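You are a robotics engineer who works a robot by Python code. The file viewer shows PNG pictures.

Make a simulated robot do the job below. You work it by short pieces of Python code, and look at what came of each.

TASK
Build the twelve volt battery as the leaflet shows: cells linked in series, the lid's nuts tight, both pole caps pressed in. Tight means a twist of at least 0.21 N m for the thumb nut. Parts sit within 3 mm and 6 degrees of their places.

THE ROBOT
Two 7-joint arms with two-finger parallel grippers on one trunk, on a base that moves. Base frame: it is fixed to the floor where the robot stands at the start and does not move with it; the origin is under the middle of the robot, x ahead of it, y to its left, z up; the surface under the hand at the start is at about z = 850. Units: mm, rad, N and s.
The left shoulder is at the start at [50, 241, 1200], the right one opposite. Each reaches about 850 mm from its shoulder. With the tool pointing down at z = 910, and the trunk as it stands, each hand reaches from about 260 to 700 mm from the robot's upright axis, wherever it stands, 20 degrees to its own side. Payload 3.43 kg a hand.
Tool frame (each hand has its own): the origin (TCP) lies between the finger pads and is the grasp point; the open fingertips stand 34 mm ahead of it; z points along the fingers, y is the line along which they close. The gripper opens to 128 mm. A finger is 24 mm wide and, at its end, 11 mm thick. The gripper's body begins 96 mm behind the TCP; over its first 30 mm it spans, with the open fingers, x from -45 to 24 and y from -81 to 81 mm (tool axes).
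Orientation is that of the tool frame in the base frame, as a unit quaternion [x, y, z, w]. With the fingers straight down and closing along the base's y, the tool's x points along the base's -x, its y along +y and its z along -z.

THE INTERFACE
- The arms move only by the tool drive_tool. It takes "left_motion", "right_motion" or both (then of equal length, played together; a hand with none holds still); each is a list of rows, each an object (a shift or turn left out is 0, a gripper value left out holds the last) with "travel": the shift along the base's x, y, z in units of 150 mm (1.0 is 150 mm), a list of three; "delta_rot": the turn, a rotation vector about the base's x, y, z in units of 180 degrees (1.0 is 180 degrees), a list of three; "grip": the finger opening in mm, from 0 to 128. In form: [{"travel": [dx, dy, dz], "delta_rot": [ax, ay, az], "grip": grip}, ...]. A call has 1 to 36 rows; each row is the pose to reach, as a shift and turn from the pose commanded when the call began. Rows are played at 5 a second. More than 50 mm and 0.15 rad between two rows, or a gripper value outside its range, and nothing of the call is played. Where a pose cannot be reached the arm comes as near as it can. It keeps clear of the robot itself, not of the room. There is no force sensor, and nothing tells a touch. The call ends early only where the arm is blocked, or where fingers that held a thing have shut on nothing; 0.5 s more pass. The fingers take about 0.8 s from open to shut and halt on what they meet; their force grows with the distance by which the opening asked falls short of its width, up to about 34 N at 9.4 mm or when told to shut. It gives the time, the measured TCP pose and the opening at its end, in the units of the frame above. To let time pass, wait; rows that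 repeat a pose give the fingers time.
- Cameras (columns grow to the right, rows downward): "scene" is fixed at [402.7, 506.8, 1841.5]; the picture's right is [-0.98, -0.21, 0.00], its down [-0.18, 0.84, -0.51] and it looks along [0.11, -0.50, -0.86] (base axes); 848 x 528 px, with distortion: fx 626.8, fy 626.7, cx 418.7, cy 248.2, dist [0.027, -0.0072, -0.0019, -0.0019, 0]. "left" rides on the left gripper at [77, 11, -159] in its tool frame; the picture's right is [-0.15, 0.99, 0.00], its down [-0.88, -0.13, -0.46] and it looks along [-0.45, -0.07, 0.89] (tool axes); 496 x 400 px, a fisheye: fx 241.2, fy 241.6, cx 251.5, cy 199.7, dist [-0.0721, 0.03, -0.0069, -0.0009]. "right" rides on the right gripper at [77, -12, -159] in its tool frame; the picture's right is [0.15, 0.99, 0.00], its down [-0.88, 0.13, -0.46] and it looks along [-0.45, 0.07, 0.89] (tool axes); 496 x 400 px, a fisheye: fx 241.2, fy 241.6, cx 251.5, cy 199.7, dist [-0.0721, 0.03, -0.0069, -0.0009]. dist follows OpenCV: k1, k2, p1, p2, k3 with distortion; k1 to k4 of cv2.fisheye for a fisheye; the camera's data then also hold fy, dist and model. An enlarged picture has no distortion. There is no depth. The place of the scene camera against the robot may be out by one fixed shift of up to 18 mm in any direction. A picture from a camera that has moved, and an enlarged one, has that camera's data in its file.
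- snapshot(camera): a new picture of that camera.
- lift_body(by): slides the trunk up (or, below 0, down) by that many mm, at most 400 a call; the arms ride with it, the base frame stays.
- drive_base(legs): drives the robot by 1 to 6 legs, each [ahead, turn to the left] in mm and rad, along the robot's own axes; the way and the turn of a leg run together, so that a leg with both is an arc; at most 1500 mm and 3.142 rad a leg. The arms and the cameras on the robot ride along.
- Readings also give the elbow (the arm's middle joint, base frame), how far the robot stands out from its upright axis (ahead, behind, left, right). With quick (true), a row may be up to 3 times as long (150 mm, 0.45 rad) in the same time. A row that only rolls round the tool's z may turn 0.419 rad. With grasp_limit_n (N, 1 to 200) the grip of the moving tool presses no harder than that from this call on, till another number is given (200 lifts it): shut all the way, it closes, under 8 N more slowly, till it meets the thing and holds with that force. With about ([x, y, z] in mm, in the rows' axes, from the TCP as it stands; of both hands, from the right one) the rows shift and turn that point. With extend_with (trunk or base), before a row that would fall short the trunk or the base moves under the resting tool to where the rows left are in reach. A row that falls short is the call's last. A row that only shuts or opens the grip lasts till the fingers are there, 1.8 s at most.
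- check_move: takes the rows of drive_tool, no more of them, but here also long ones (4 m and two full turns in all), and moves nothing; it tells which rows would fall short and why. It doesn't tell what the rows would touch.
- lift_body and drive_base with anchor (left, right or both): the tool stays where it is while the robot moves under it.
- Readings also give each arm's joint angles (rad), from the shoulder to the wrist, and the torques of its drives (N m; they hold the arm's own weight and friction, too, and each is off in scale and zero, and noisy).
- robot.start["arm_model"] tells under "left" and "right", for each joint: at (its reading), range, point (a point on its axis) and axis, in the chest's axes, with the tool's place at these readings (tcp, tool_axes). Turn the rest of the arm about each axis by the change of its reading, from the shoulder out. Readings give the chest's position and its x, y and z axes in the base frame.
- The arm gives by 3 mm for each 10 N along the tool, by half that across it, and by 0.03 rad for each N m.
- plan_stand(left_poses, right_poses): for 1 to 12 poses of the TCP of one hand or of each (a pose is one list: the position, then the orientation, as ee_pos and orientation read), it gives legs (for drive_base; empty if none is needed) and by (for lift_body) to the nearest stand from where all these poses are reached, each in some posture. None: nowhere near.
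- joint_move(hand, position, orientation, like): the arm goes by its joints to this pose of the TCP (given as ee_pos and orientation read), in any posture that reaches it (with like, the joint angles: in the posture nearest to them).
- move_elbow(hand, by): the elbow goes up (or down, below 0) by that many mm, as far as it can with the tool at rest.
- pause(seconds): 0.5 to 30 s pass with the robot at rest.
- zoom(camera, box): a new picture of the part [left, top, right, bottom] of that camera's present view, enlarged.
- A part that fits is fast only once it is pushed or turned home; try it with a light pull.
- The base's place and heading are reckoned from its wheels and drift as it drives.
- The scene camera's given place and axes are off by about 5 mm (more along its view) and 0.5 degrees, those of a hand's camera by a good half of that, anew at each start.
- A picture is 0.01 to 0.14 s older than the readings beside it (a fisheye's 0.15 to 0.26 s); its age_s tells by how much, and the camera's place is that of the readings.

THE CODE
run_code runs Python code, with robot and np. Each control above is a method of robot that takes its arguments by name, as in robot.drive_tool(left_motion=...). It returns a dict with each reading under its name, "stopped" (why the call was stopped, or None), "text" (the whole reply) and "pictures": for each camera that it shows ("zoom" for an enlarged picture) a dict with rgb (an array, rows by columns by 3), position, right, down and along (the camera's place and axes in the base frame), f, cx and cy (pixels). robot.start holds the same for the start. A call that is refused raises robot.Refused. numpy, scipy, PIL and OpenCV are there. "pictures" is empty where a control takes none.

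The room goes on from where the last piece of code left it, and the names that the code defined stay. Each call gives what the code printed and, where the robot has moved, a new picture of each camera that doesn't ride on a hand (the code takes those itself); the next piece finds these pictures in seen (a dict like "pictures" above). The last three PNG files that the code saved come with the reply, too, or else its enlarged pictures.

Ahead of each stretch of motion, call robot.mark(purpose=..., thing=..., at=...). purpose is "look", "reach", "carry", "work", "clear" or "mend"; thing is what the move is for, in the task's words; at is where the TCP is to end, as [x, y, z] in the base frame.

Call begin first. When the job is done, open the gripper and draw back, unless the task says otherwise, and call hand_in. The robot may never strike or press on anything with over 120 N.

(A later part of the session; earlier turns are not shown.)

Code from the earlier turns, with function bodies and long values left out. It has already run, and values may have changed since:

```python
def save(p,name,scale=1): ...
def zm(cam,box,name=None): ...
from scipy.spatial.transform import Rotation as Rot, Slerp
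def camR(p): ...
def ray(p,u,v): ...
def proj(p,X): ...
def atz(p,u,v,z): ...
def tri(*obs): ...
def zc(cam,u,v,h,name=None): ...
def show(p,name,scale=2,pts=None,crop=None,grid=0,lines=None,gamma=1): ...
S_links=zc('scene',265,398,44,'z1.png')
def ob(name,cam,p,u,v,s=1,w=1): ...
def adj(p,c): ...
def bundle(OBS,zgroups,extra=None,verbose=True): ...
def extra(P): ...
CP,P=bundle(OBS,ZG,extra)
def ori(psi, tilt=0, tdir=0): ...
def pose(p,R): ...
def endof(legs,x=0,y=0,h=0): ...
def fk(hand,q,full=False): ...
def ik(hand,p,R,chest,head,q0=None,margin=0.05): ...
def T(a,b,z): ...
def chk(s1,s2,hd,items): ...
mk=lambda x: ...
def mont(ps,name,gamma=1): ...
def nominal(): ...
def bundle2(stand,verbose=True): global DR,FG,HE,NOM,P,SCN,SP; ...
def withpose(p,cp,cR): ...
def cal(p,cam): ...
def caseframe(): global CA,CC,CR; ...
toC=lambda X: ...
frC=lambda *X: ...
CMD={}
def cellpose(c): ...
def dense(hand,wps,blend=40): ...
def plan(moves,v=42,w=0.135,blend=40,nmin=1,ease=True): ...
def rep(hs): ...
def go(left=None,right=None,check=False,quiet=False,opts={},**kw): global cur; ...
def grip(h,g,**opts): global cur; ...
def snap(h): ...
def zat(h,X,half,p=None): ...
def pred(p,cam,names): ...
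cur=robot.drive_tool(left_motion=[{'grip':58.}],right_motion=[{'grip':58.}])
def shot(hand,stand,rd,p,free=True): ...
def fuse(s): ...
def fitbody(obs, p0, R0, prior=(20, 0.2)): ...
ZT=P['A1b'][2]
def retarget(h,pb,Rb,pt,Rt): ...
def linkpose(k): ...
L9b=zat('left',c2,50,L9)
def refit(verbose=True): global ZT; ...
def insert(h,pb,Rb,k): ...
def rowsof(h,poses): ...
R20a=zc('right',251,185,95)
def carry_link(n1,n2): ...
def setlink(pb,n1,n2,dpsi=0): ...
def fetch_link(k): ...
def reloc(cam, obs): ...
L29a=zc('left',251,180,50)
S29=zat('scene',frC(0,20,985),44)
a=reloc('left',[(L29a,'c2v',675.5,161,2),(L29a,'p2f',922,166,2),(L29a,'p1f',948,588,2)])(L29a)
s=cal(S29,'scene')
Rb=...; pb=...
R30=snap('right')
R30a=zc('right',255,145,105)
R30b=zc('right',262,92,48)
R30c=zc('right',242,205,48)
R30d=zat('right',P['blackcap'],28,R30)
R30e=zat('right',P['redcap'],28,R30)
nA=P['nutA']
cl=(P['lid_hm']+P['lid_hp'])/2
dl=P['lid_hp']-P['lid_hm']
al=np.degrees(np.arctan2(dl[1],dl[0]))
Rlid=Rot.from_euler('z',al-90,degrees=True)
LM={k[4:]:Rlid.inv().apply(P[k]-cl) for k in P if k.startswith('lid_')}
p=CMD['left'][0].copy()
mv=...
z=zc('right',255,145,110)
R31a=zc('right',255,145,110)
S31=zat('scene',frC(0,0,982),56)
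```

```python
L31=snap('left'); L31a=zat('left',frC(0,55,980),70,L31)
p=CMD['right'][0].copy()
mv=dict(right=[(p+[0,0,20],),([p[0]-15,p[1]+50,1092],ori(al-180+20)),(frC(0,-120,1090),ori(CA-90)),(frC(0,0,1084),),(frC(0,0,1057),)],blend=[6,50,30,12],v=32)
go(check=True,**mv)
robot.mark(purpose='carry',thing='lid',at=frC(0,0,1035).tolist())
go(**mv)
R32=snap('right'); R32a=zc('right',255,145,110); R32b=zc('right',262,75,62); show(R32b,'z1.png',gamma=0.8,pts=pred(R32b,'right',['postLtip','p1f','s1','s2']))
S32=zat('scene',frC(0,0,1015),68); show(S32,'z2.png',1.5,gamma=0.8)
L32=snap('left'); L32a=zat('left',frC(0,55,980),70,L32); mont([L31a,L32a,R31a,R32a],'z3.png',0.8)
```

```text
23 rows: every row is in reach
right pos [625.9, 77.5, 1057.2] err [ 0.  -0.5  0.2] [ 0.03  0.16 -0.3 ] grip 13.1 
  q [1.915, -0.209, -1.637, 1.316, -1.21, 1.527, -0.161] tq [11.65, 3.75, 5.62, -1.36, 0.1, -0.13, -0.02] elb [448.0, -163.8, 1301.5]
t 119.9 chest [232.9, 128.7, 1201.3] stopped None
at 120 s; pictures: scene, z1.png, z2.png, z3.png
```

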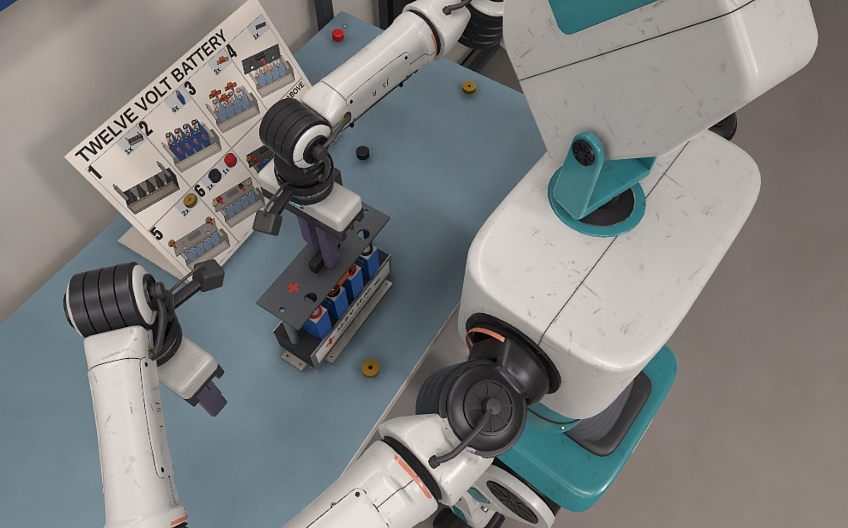

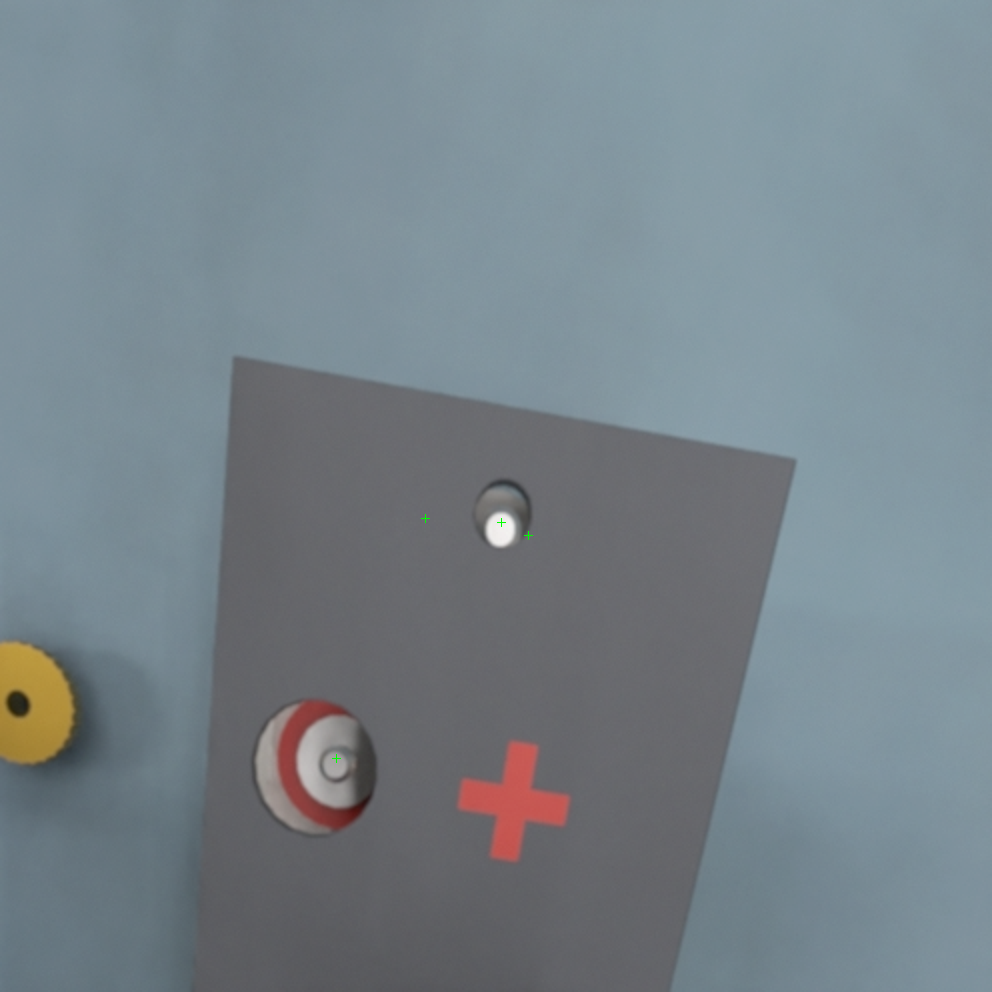

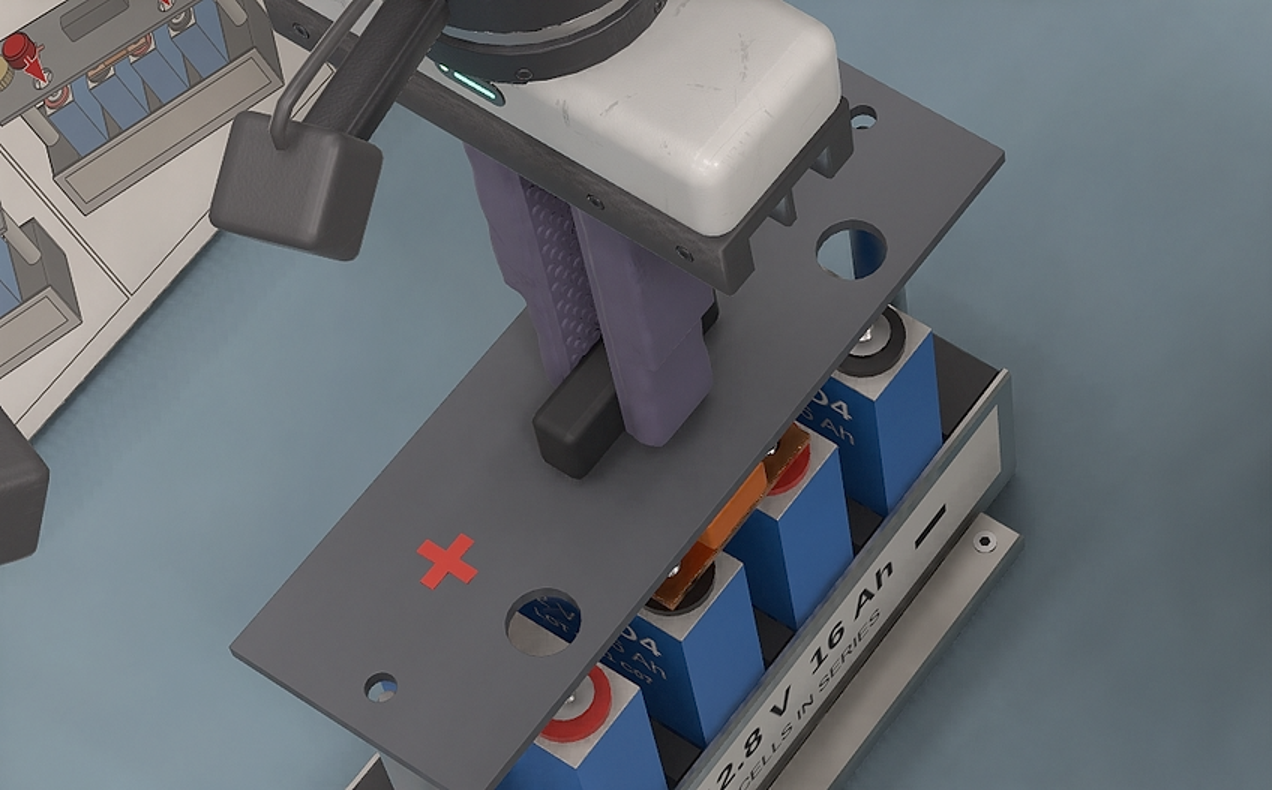

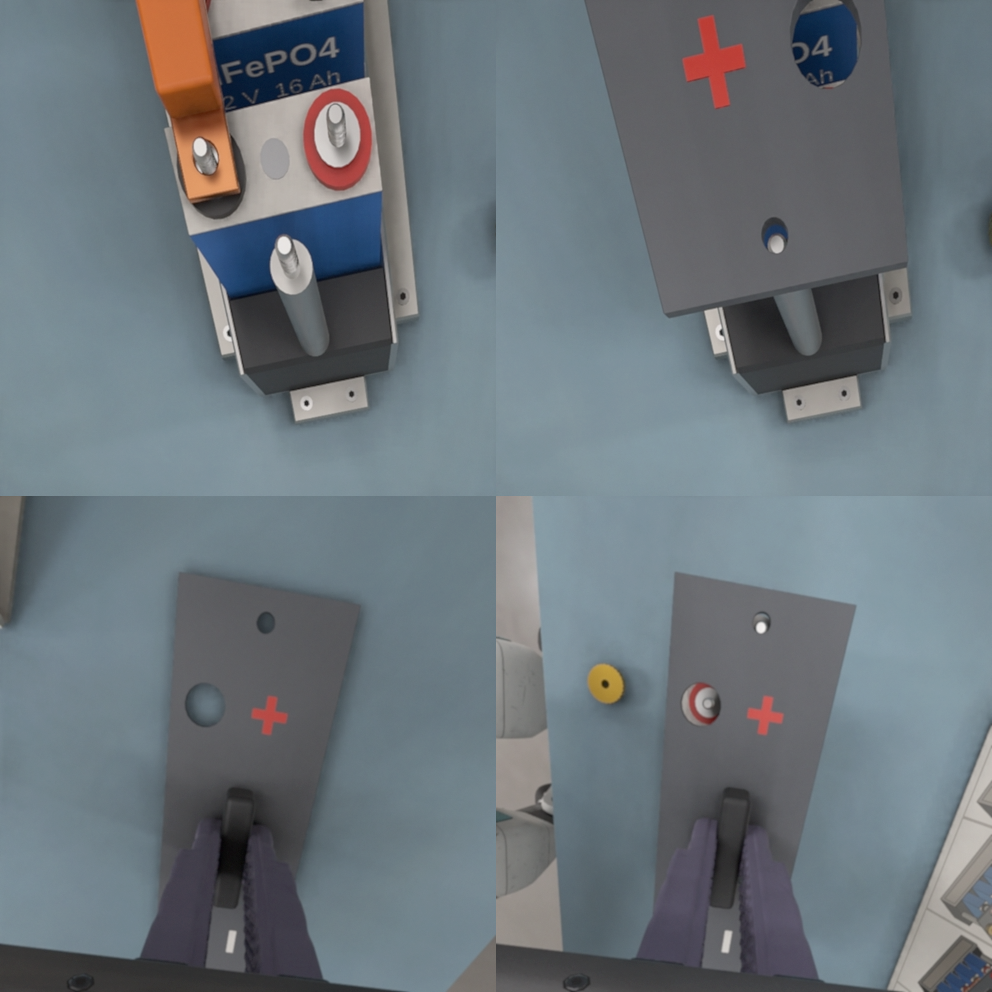

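```python
fr=reloc('right',[(R32b,'postLtip',500,529,2),(R32b,'p1f',337,765,2),(R32b,'nutA',18,704,2)]); a=fr(R32b); a2=fr(R32a)
l=reloc('left',[(L32a,'postLtip',776.5-496,243.5,1),(L32a,'s1',799-496,402.5,1),(L32a,'s2',844-496,393.5,1),(L32a,'s3',895.5-496,295.5,1)])(L32a)
s=cal(S32,'scene')
pb,Rb=fitbody([(a,502.5,514,2,LM['hp']),(a,315,767,2,LM['Hp']),(a,514,802,2,LM['plus']),(a,233,355,2,LM['c4']),(a,797,459,2,LM['c1']),(a2,726.5-496,941.5-496,1,LM['minus']),
 (l,775-496,235.5,1,LM['hp']),(l,714.5-496,62.5,1,LM['plus']),(l,665-496,313,1,LM['c1']),(l,908-496,262,1,LM['c4']),
 (s,380.5,688,1.5,LM['hp']),(s,543.5,622,1.5,LM['Hp']),(s,447,561.5,1.5,LM['plus']),(s,230,648,1.5,LM['c1']),(s,851.5,250,1.5,LM['Hm']),(s,862,117.5,1.5,LM['hm']),(s,1005,151,1.5,LM['c3'])],frC(0,0,1020),CR)
print(toC(pb),(CR.inv()*Rb).as_rotvec(degrees=True),toC(pb+Rb.apply(LM['hp'])),toC(pb+Rb.apply(LM['hm'])),toC(P['postLtip']),toC(P['postRtip']),P['postLsh'][2])
print('hole dia',np.linalg.norm(atz(a,473/2,514/2,pb[2])-atz(a,532/2,514/2,pb[2])),np.linalg.norm(atz(a,252/2,767/2,pb[2])-atz(a,378/2,767/2,pb[2])))
```

```text
reloc [ 0.26  0.9  -0.45] [-0.03 -0.03 -0.  ] [0.12 0.24 0.11]
reloc [ 0.08  0.04 -0.24] [-0.06 -0.05  0.01] [0.16 0.09 0.07 0.07]
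fit mm [0.2  0.13 0.33 0.21 0.47 0.29 0.18 0.24 0.25 0.22 0.24 0.19 0.2  0.1  0.27 0.26 0.38]
[  -0.776    0.888 1020.079] [-0.19   0.09  -0.261] [  -0.321  100.98  1019.755] [  -1.231  -99.203 1020.404] [   0.034  100.053 1010.84 ] [  -0.018 -100.033 1010.856] 994.0451993034176
hole dia 8.057560420056706 18.716418547241695
at 120 s; pictures: none, as the robot has not moved
```

```python
ZLID=P['postLsh'][2]+3.1
pt,Rt=retarget('right',pb,Rb,frC(0,0,ZLID),CR)
go(right=[(pt+[0,0,18],Rt)],v=3)
R33=snap('right'); R33b=zc('right',262,75,62); show(R33b,'z1.png',gamma=0.8,crop=[100,150,420,450],scale=3)
S33=zat('scene',frC(0,0,1015),68)
show(S33,'z2.png',1.5,gamma=0.8,pts=proj(cal(S33,'scene'),[frC(LM[k]+[0,0,ZLID+18]) for k in ('hp','Hp','plus','c1','Hm','hm','c3')]))
S33b=zat('scene',frC(-10,-90,1015),30); show(S33b,'z3.png',1.5,gamma=0.8,pts=proj(cal(S33b,'scene'),[frC(LM[k]+[0,0,ZLID+18]) for k in ('Hm','hm','c3')]))
```

```text
right pos [626.0, 77.1, 1052.3] err [-0.2  0.3  0.2] [ 0.05 -0.13 -0.15] grip 13.1 
  q [1.908, -0.202, -1.642, 1.328, -1.22, 1.515, -0.164] tq [11.47, 3.4, 5.5, -1.77, 0.09, 0.02, -0.17] elb [451.7, -166.7, 1296.7]
t 120.8 chest [232.7, 128.6, 1201.3] stopped None
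at 121 s; pictures: scene, z1.png, z2.png, z3.png
```

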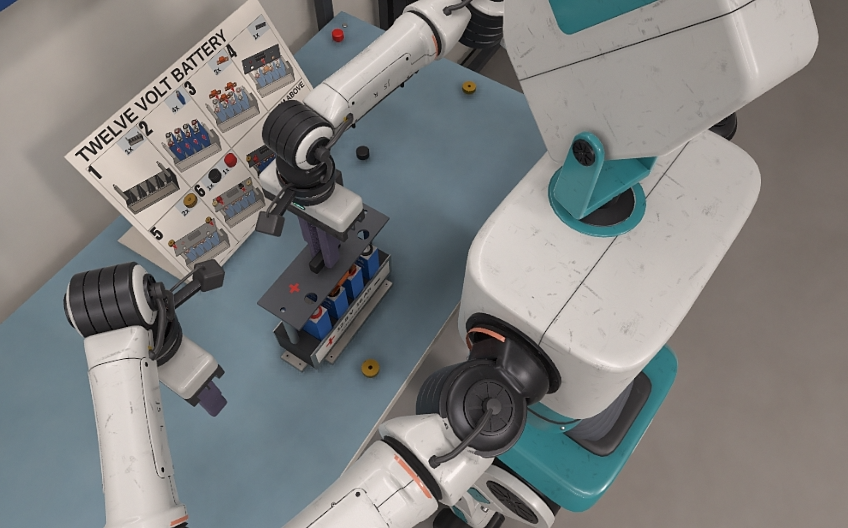

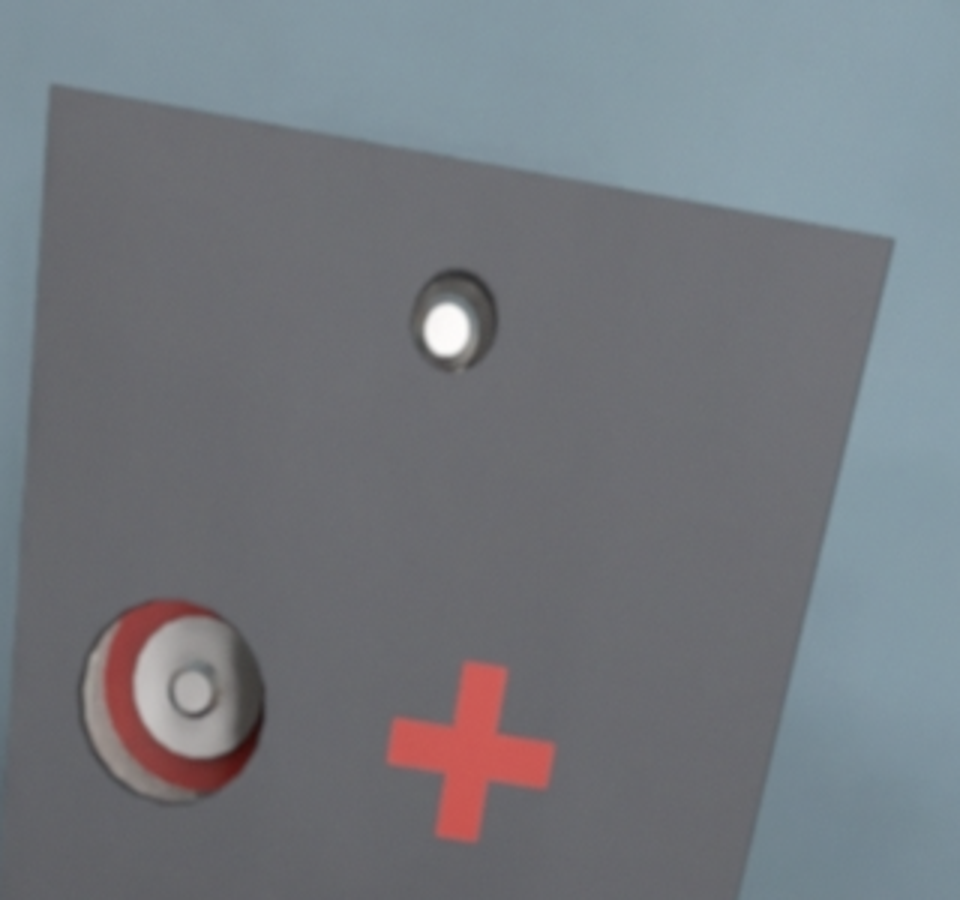

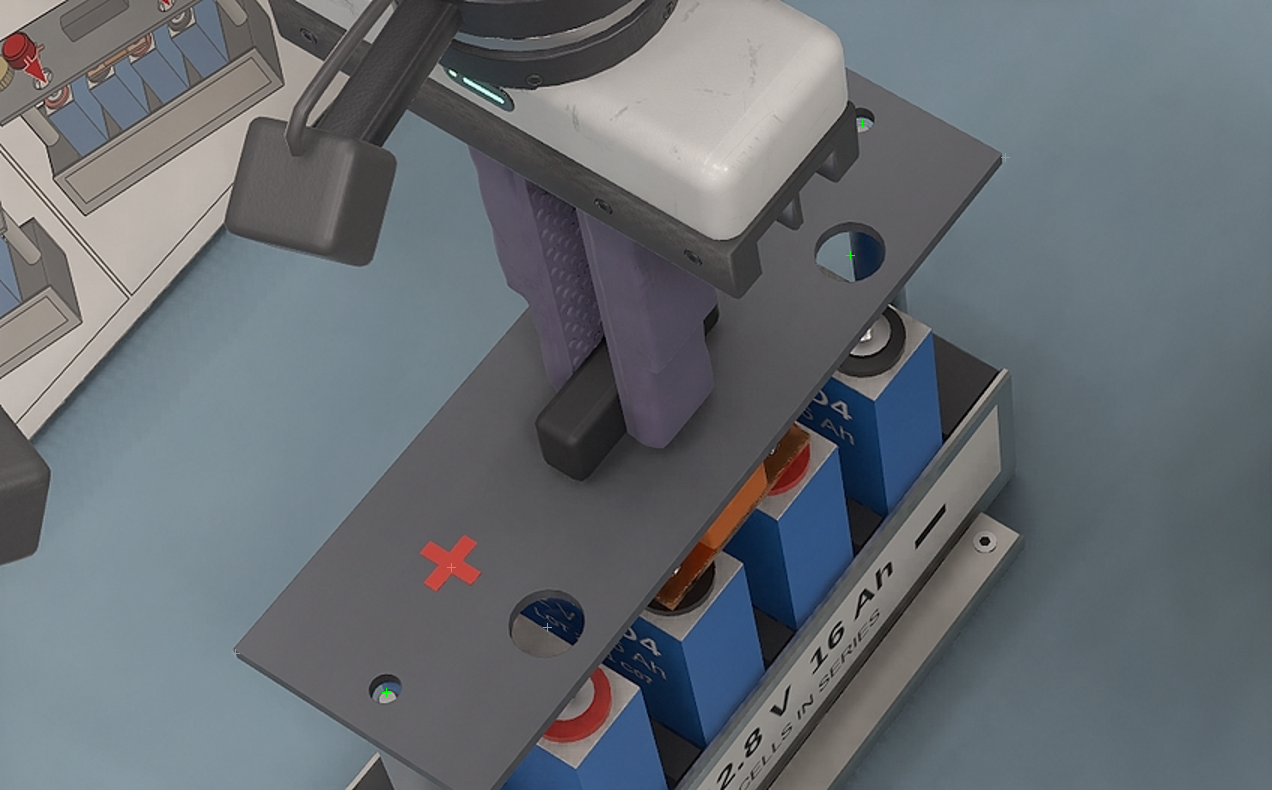

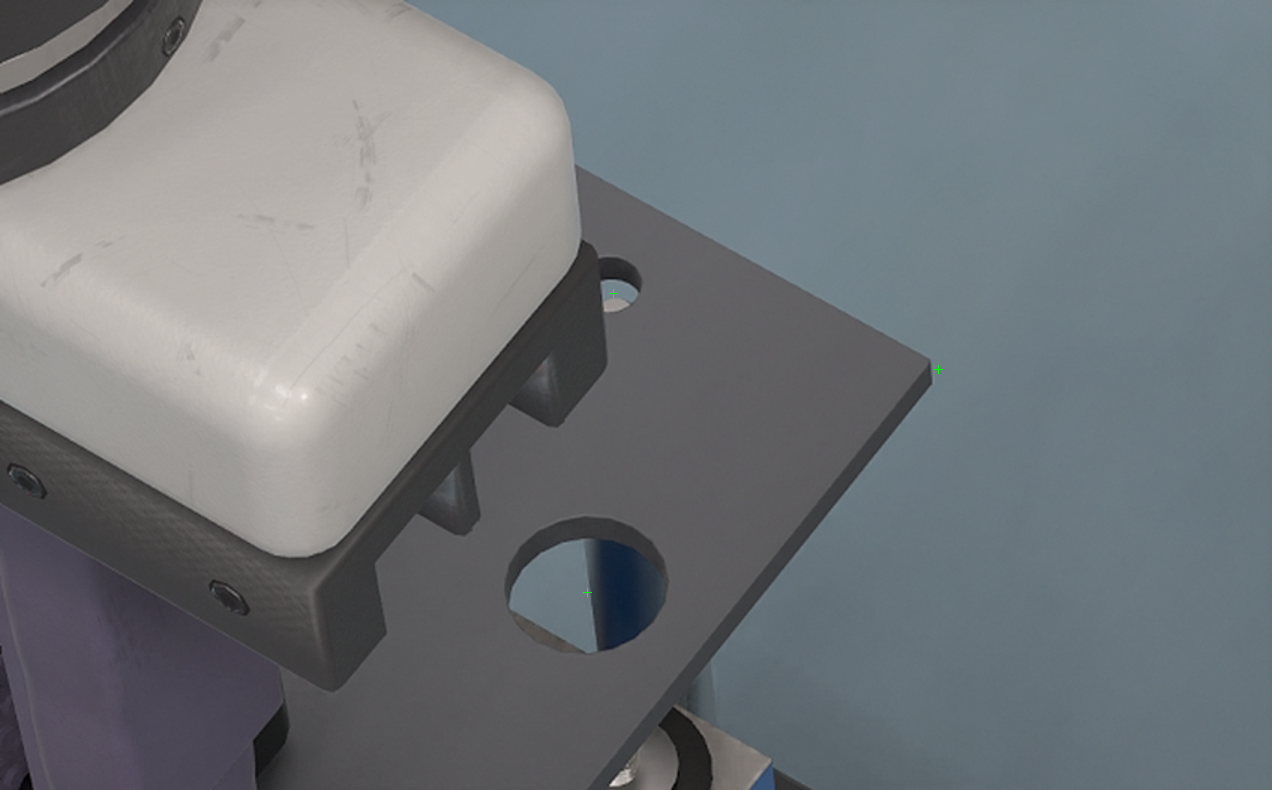

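```python
pt=pt+CR.apply([-0.4,0.1,0])
go(right=[(pt+[0,0,10],)],v=3)
R34b=zc('right',262,75,62)
if cur['right_ee_pos'][2]-CMD['right'][0][2]<1.8:
    go(right=[(pt+[0,0,0.2],)],v=4)
R35b=zc('right',262,75,62); mont([R34b,R35b],'z1.png',0.8)
S35=zat('scene',frC(0,0,1000),68)
show(S35,'z2.png',1.5,gamma=0.8,pts=proj(cal(S35,'scene'),[frC(LM[k]+[0,0,ZLID]) for k in ('hp','Hp','plus','c1','Hm','hm','c3')]))
```

```text
right pos [627.2, 75.4, 1043.0] err [ 1.4 -1.7 -1.1] [-0.04 -0.19  0.01] grip 13.1 
  q [1.895, -0.201, -1.655, 1.34, -1.23, 1.499, -0.159] tq [11.82, 3.49, 5.82, -1.4, 0.12, -0.07, -0.05] elb [450.6, -169.4, 1294.6]
t 122.0 chest [232.8, 128.7, 1201.3] stopped None
right pos [626.2, 76.6, 1040.0] err [ 0.4 -0.5  5.7] [-0.3  -0.23  0.01] grip 13.1 
  q [1.89, -0.204, -1.66, 1.34, -1.237, 1.494, -0.159] tq [7.44, 0.91, 1.69, -0.2, 0.12, -0.31, -0.06] elb [451.2, -169.1, 1293.5]
t 123.1 chest [232.9, 129.1, 1200.5] stopped None
at 123 s; pictures: scene, z1.png, z2.png
```

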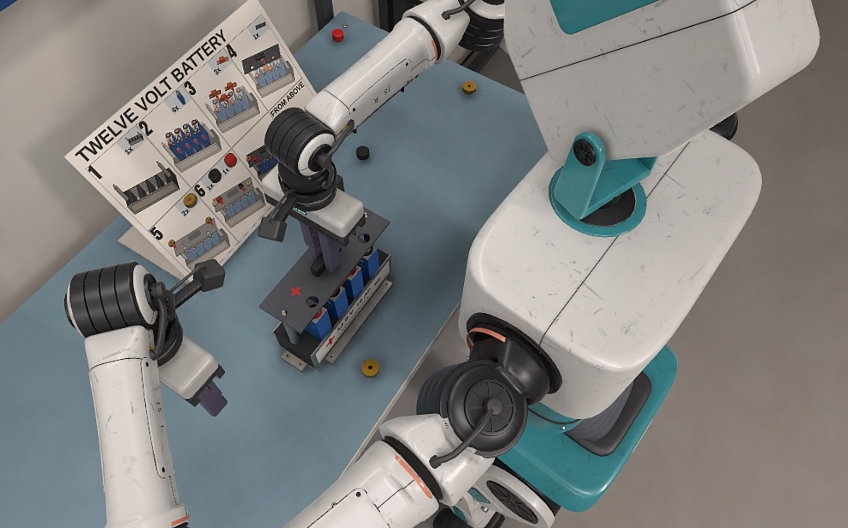

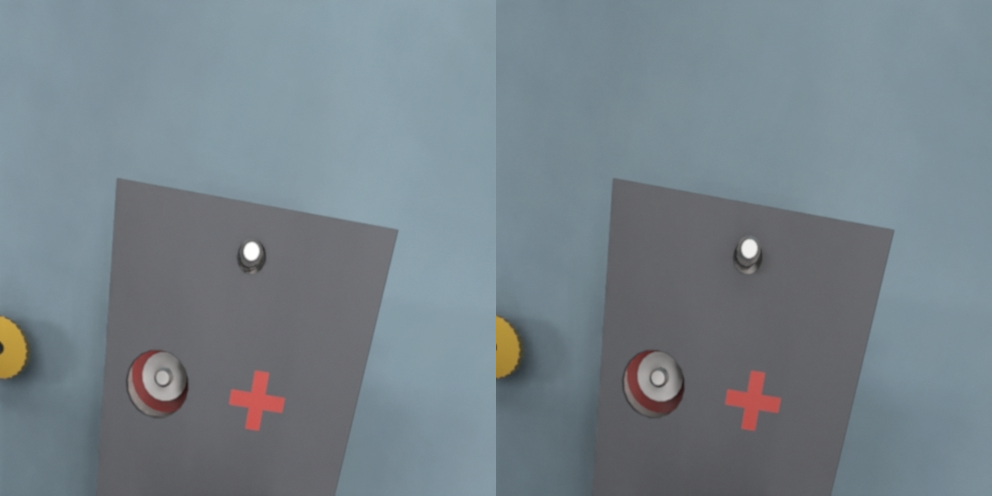

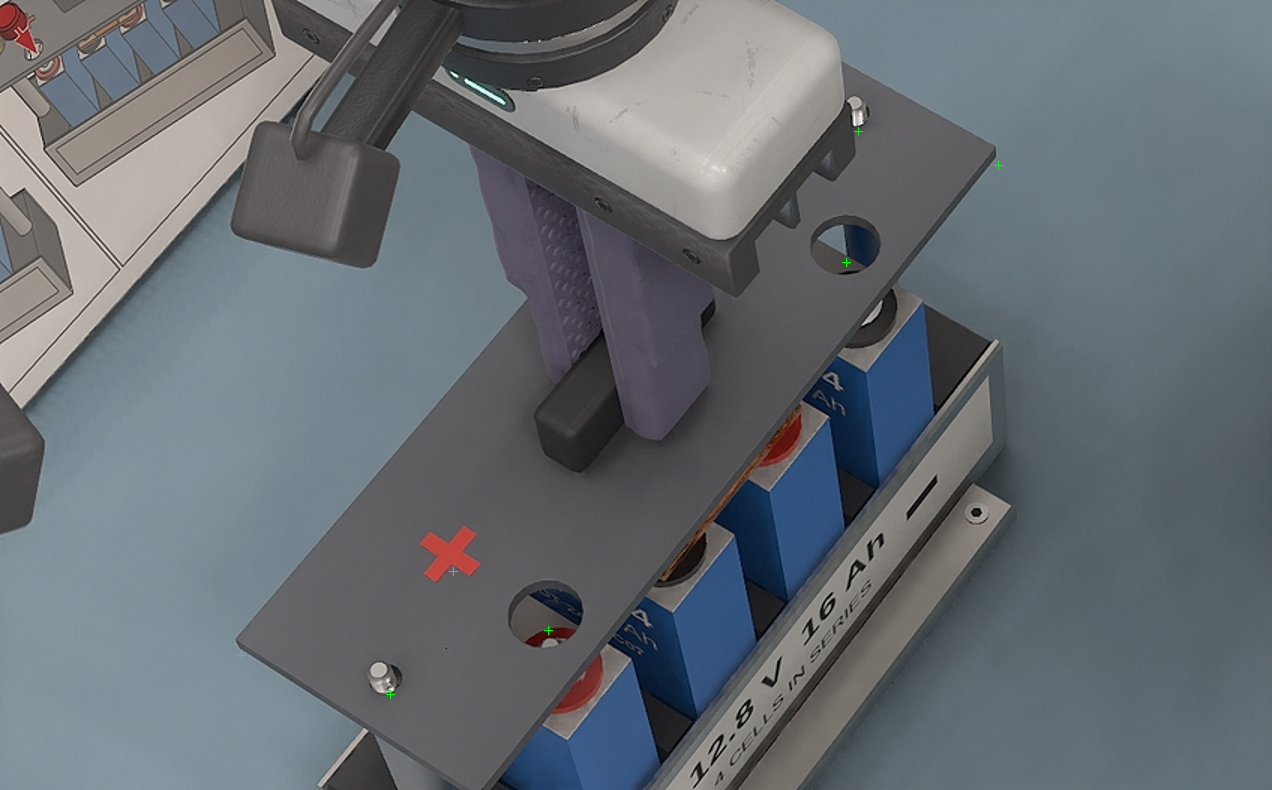

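```python
s=cal(S31,'scene'); l=withpose(L31a,np.array(l['position']),Rot.from_matrix(camR(l)))
print(toC(tri((s,356/1.5,484/1.5),(l,160,93))[0]),toC(tri((s,421/1.5,521/1.5),(l,212,85))[0]))
print(tri((cal(S_links,'scene'),318,135),(cal(L9b,'left'),438/2,657/2))[0][2]-ZT,tri((cal(S_links,'scene'),391,86),(cal(L9b,'left'),407/2,470/2))[0][2]-ZT)
s=cal(S35,'scene')
pb,Rb=fitbody([(s,385,678,1.5,LM['hp']),(s,545.5,614,1.5,LM['Hp']),(s,450,554,1.5,LM['plus']),(s,236,640,1.5,LM['c1']),(s,845,245,1.5,LM['Hm']),(s,996,147,1.5,LM['c3'])],frC(0,0,1003),CR,prior=(np.array([.3,.3,20]),0.005))
print(toC(pb),(CR.inv()*Rb).as_rotvec(degrees=True))
S35b=zat('scene',frC(-5,95,990),25); show(S35b,'z1.png',1.5,gamma=0.7,pts=pred(S35b,'scene',['postLtip','postLsh']))
S35c=zat('scene',frC(-30,0,990),25); show(S35c,'z2.png',1.5,gamma=0.7)
L35=snap('left'); L35a=zat('left',frC(0,100,1000),25,L35); R35c=zc('right',262,80,20); mont([L35a,R35c,zc('right',251,185,72),R20a],'z3.png',0.7)
```

```text
[ 30.889  53.891 992.658] [ 15.453  52.431 988.645]
15.265041880053673 14.305438504047743
fit mm [0.17 0.06 0.24 0.13 0.21 0.31]
[   0.087   -0.296 1005.725] [ 0.369 -0.055  0.258]
at 123 s; pictures: z1.png, z2.png, z3.png
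```

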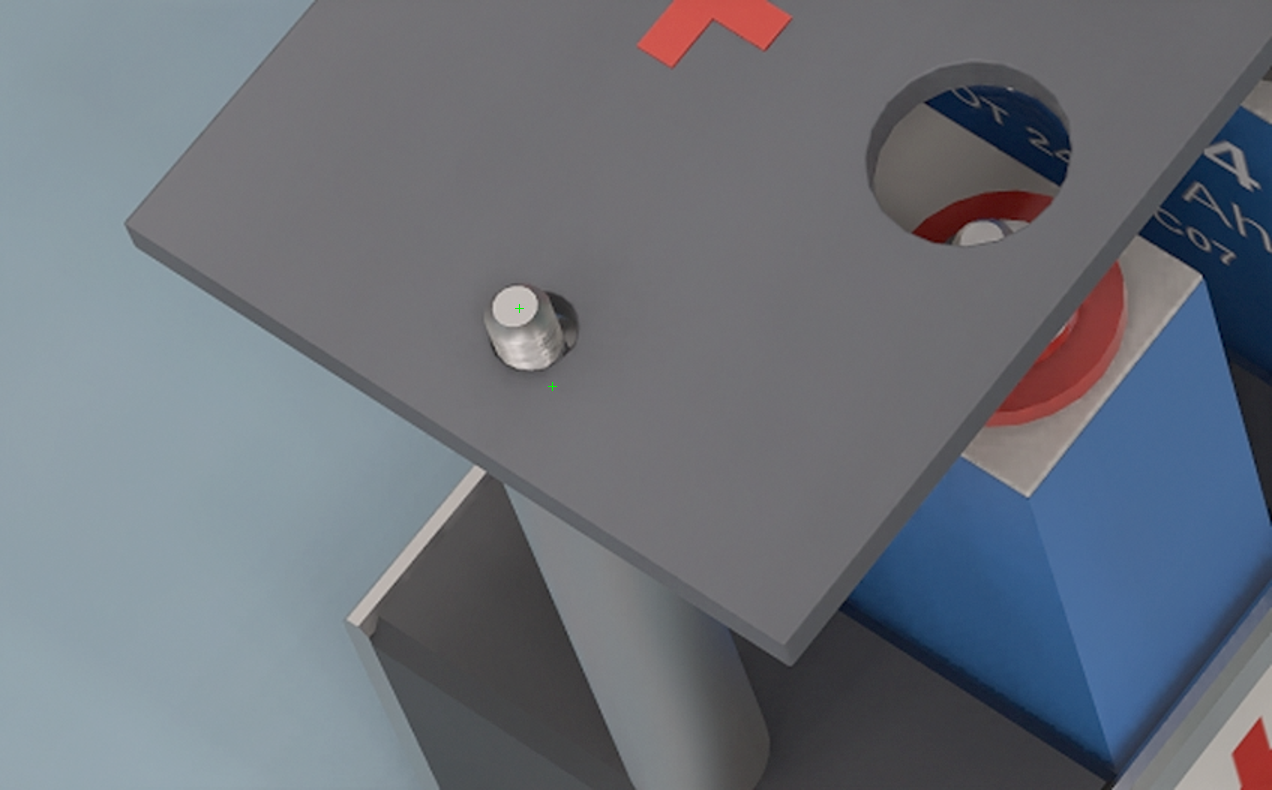

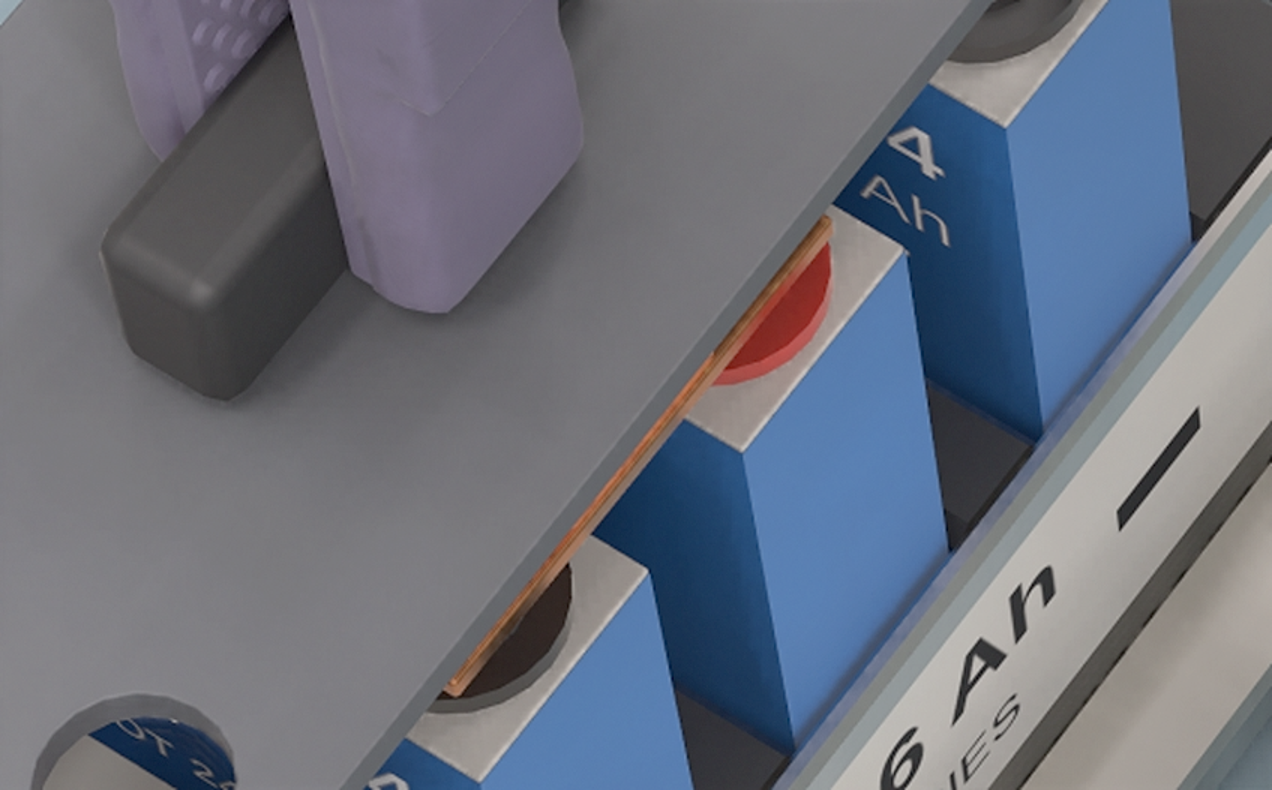

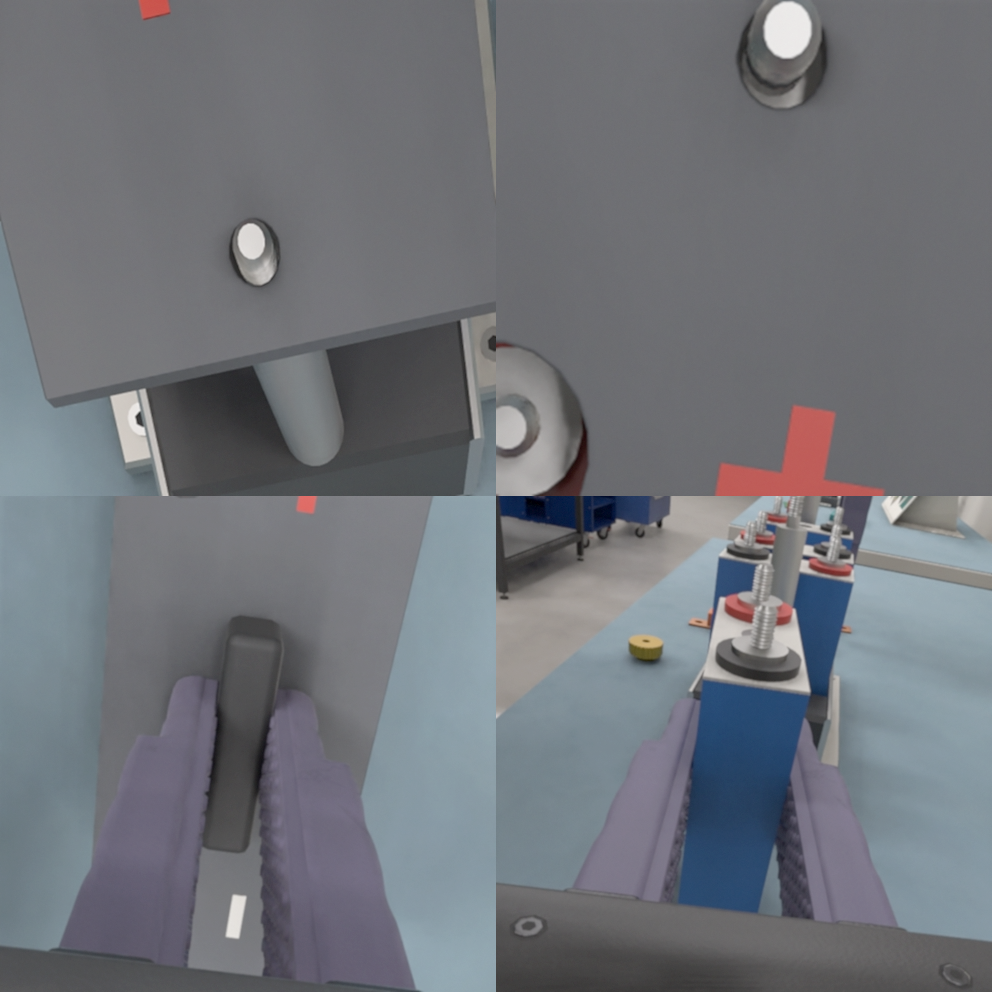

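```python
pt=pt+CR.apply([0,1.1,0])
robot.mark(purpose='carry',thing='lid',at=pt.tolist())
go(right=[(pt+[0,0,7.5],)],v=4)
R36c=zc('right',262,78,20)
go(right=[(pt+[0,0,0.2],)],v=3)
R37c=zc('right',262,78,20); mont([R36c,R37c],'z1.png',0.7)
S37=zat('scene',frC(0,0,1000),68)
show(S37,'z2.png',1.5,gamma=0.8,pts=proj(cal(S37,'scene'),[frC(LM[k]+[0,0,ZLID]) for k in ('hp','Hp','plus','c1','Hm','hm','c3')]))
```

```text
right pos [626.2, 78.3, 1041.8] err [-0.   0.2  0.2] [-0.14 -0.26  0.01] grip 13.1 
  q [1.89, -0.204, -1.658, 1.339, -1.236, 1.496, -0.159] tq [11.99, 3.4, 5.96, -1.24, 0.08, -0.13, -0.01] elb [451.2, -169.1, 1293.5]
t 124.3 chest [232.6, 128.4, 1199.5] stopped None
right pos [626.1, 77.6, 1037.1] err [-0.1 -0.5  2.8] [-0.14 -0.26 -0.06] grip 13.1 
  q [1.881, -0.206, -1.665, 1.342, -1.243, 1.487, -0.155] tq [10.9, 2.35, 4.8, -0.97, 0.24, -0.08, -0.05] elb [455.3, -166.5, 1290.3]
t 125.5 chest [232.4, 128.5, 1199.7] stopped None
at 126 s; pictures: scene, z1.png, z2.png
```

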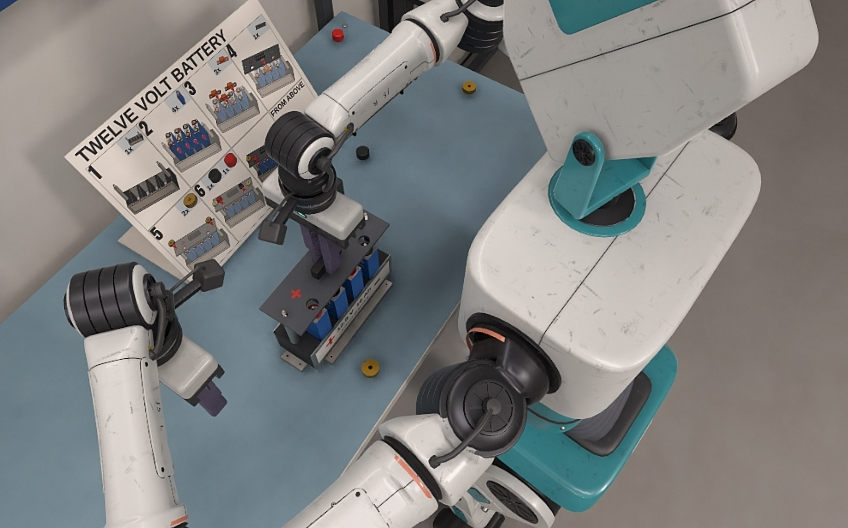

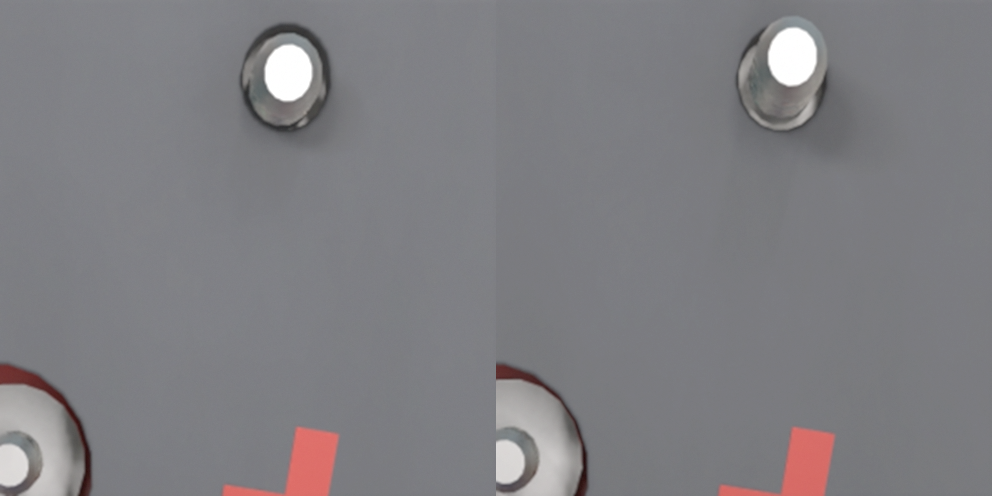

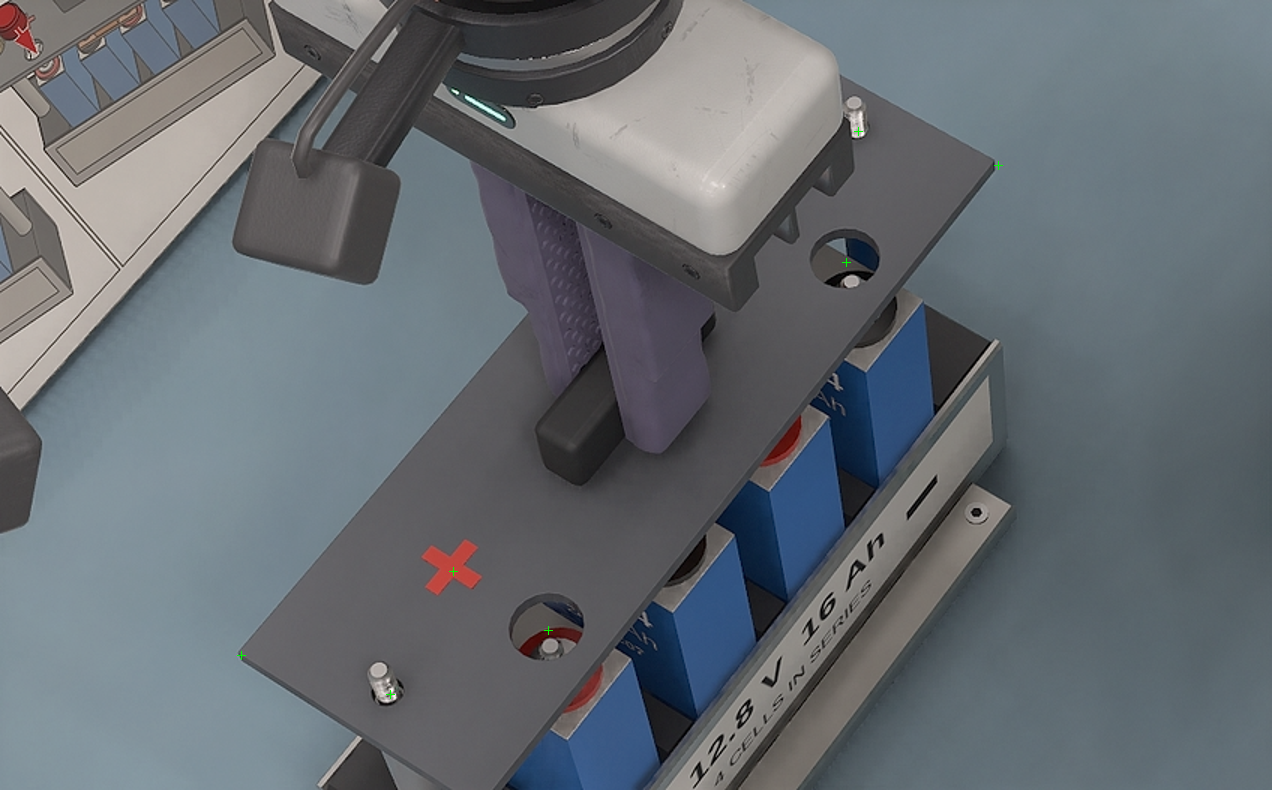

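```python
p=CMD['right'][0].copy(); nB=P['nutB']
robot.mark(purpose='clear',thing='lid',at=(p+[0,0,55]).tolist())
grip('right',46)
mv=dict(right=[(p+[0,0,30],),([p[0],p[1],1090],),([nB[0]+10,nB[1]+40,1050],ori(-50)),([nB[0],nB[1],920],ori(-45))],blend=[0,15,60])
go(check=True,**mv)
robot.mark(purpose='reach',thing='thumb nut',at=[float(nB[0]),float(nB[1]),float(ZT+36.5)])
go(**mv)
R38=snap('right'); R38a=zat('right',nB,40,R38); show(R38a,'z1.png',pts=pred(R38a,'right',['nutB']))
S38=zat('scene',frC(0,0,1000),68)
show(S38,'z2.png',1.5,gamma=0.8,pts=proj(cal(S38,'scene'),[frC(LM[k]+[0,0,ZLID]) for k in ('hp','Hp','plus','c1','Hm','hm','c3','c2','minus')]))
L38=snap('left'); L38a=zat('left',frC(0,70,985),60,L38); show(L38a,'z3.png',gamma=0.8)
```

```text
right pos [626.2, 78.3, 1033.6] err [-0.   0.2 -0.7] [-0.14 -0.26 -0.06] grip 46.3 
  q [1.88, -0.206, -1.669, 1.342, -1.244, 1.485, -0.155] tq [11.32, 2.76, 5.2, -0.84, 0.28, -0.01, -0.04] elb [455.3, -166.5, 1290.3]
t 126.3 chest [232.5, 128.5, 1199.6] stopped None
19 rows: every row is in reach
right pos [476.6, -467.8, 919.1] err [ 0.4 -0.3 -0.9] [ 0.13  0.32 -0.13] grip 46.4 
  q [1.576, 1.075, -1.719, 1.464, -1.552, 1.433, -2.461] tq [11.58, 0.3, 5.9, 0.72, 0.1, -0.08, -0.01] elb [182.1, -414.1, 1195.7]
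t 130.5 chest [234.0, 128.8, 1199.3] stopped None
at 131 s; pictures: scene, z1.png, z2.png, z3.png
```

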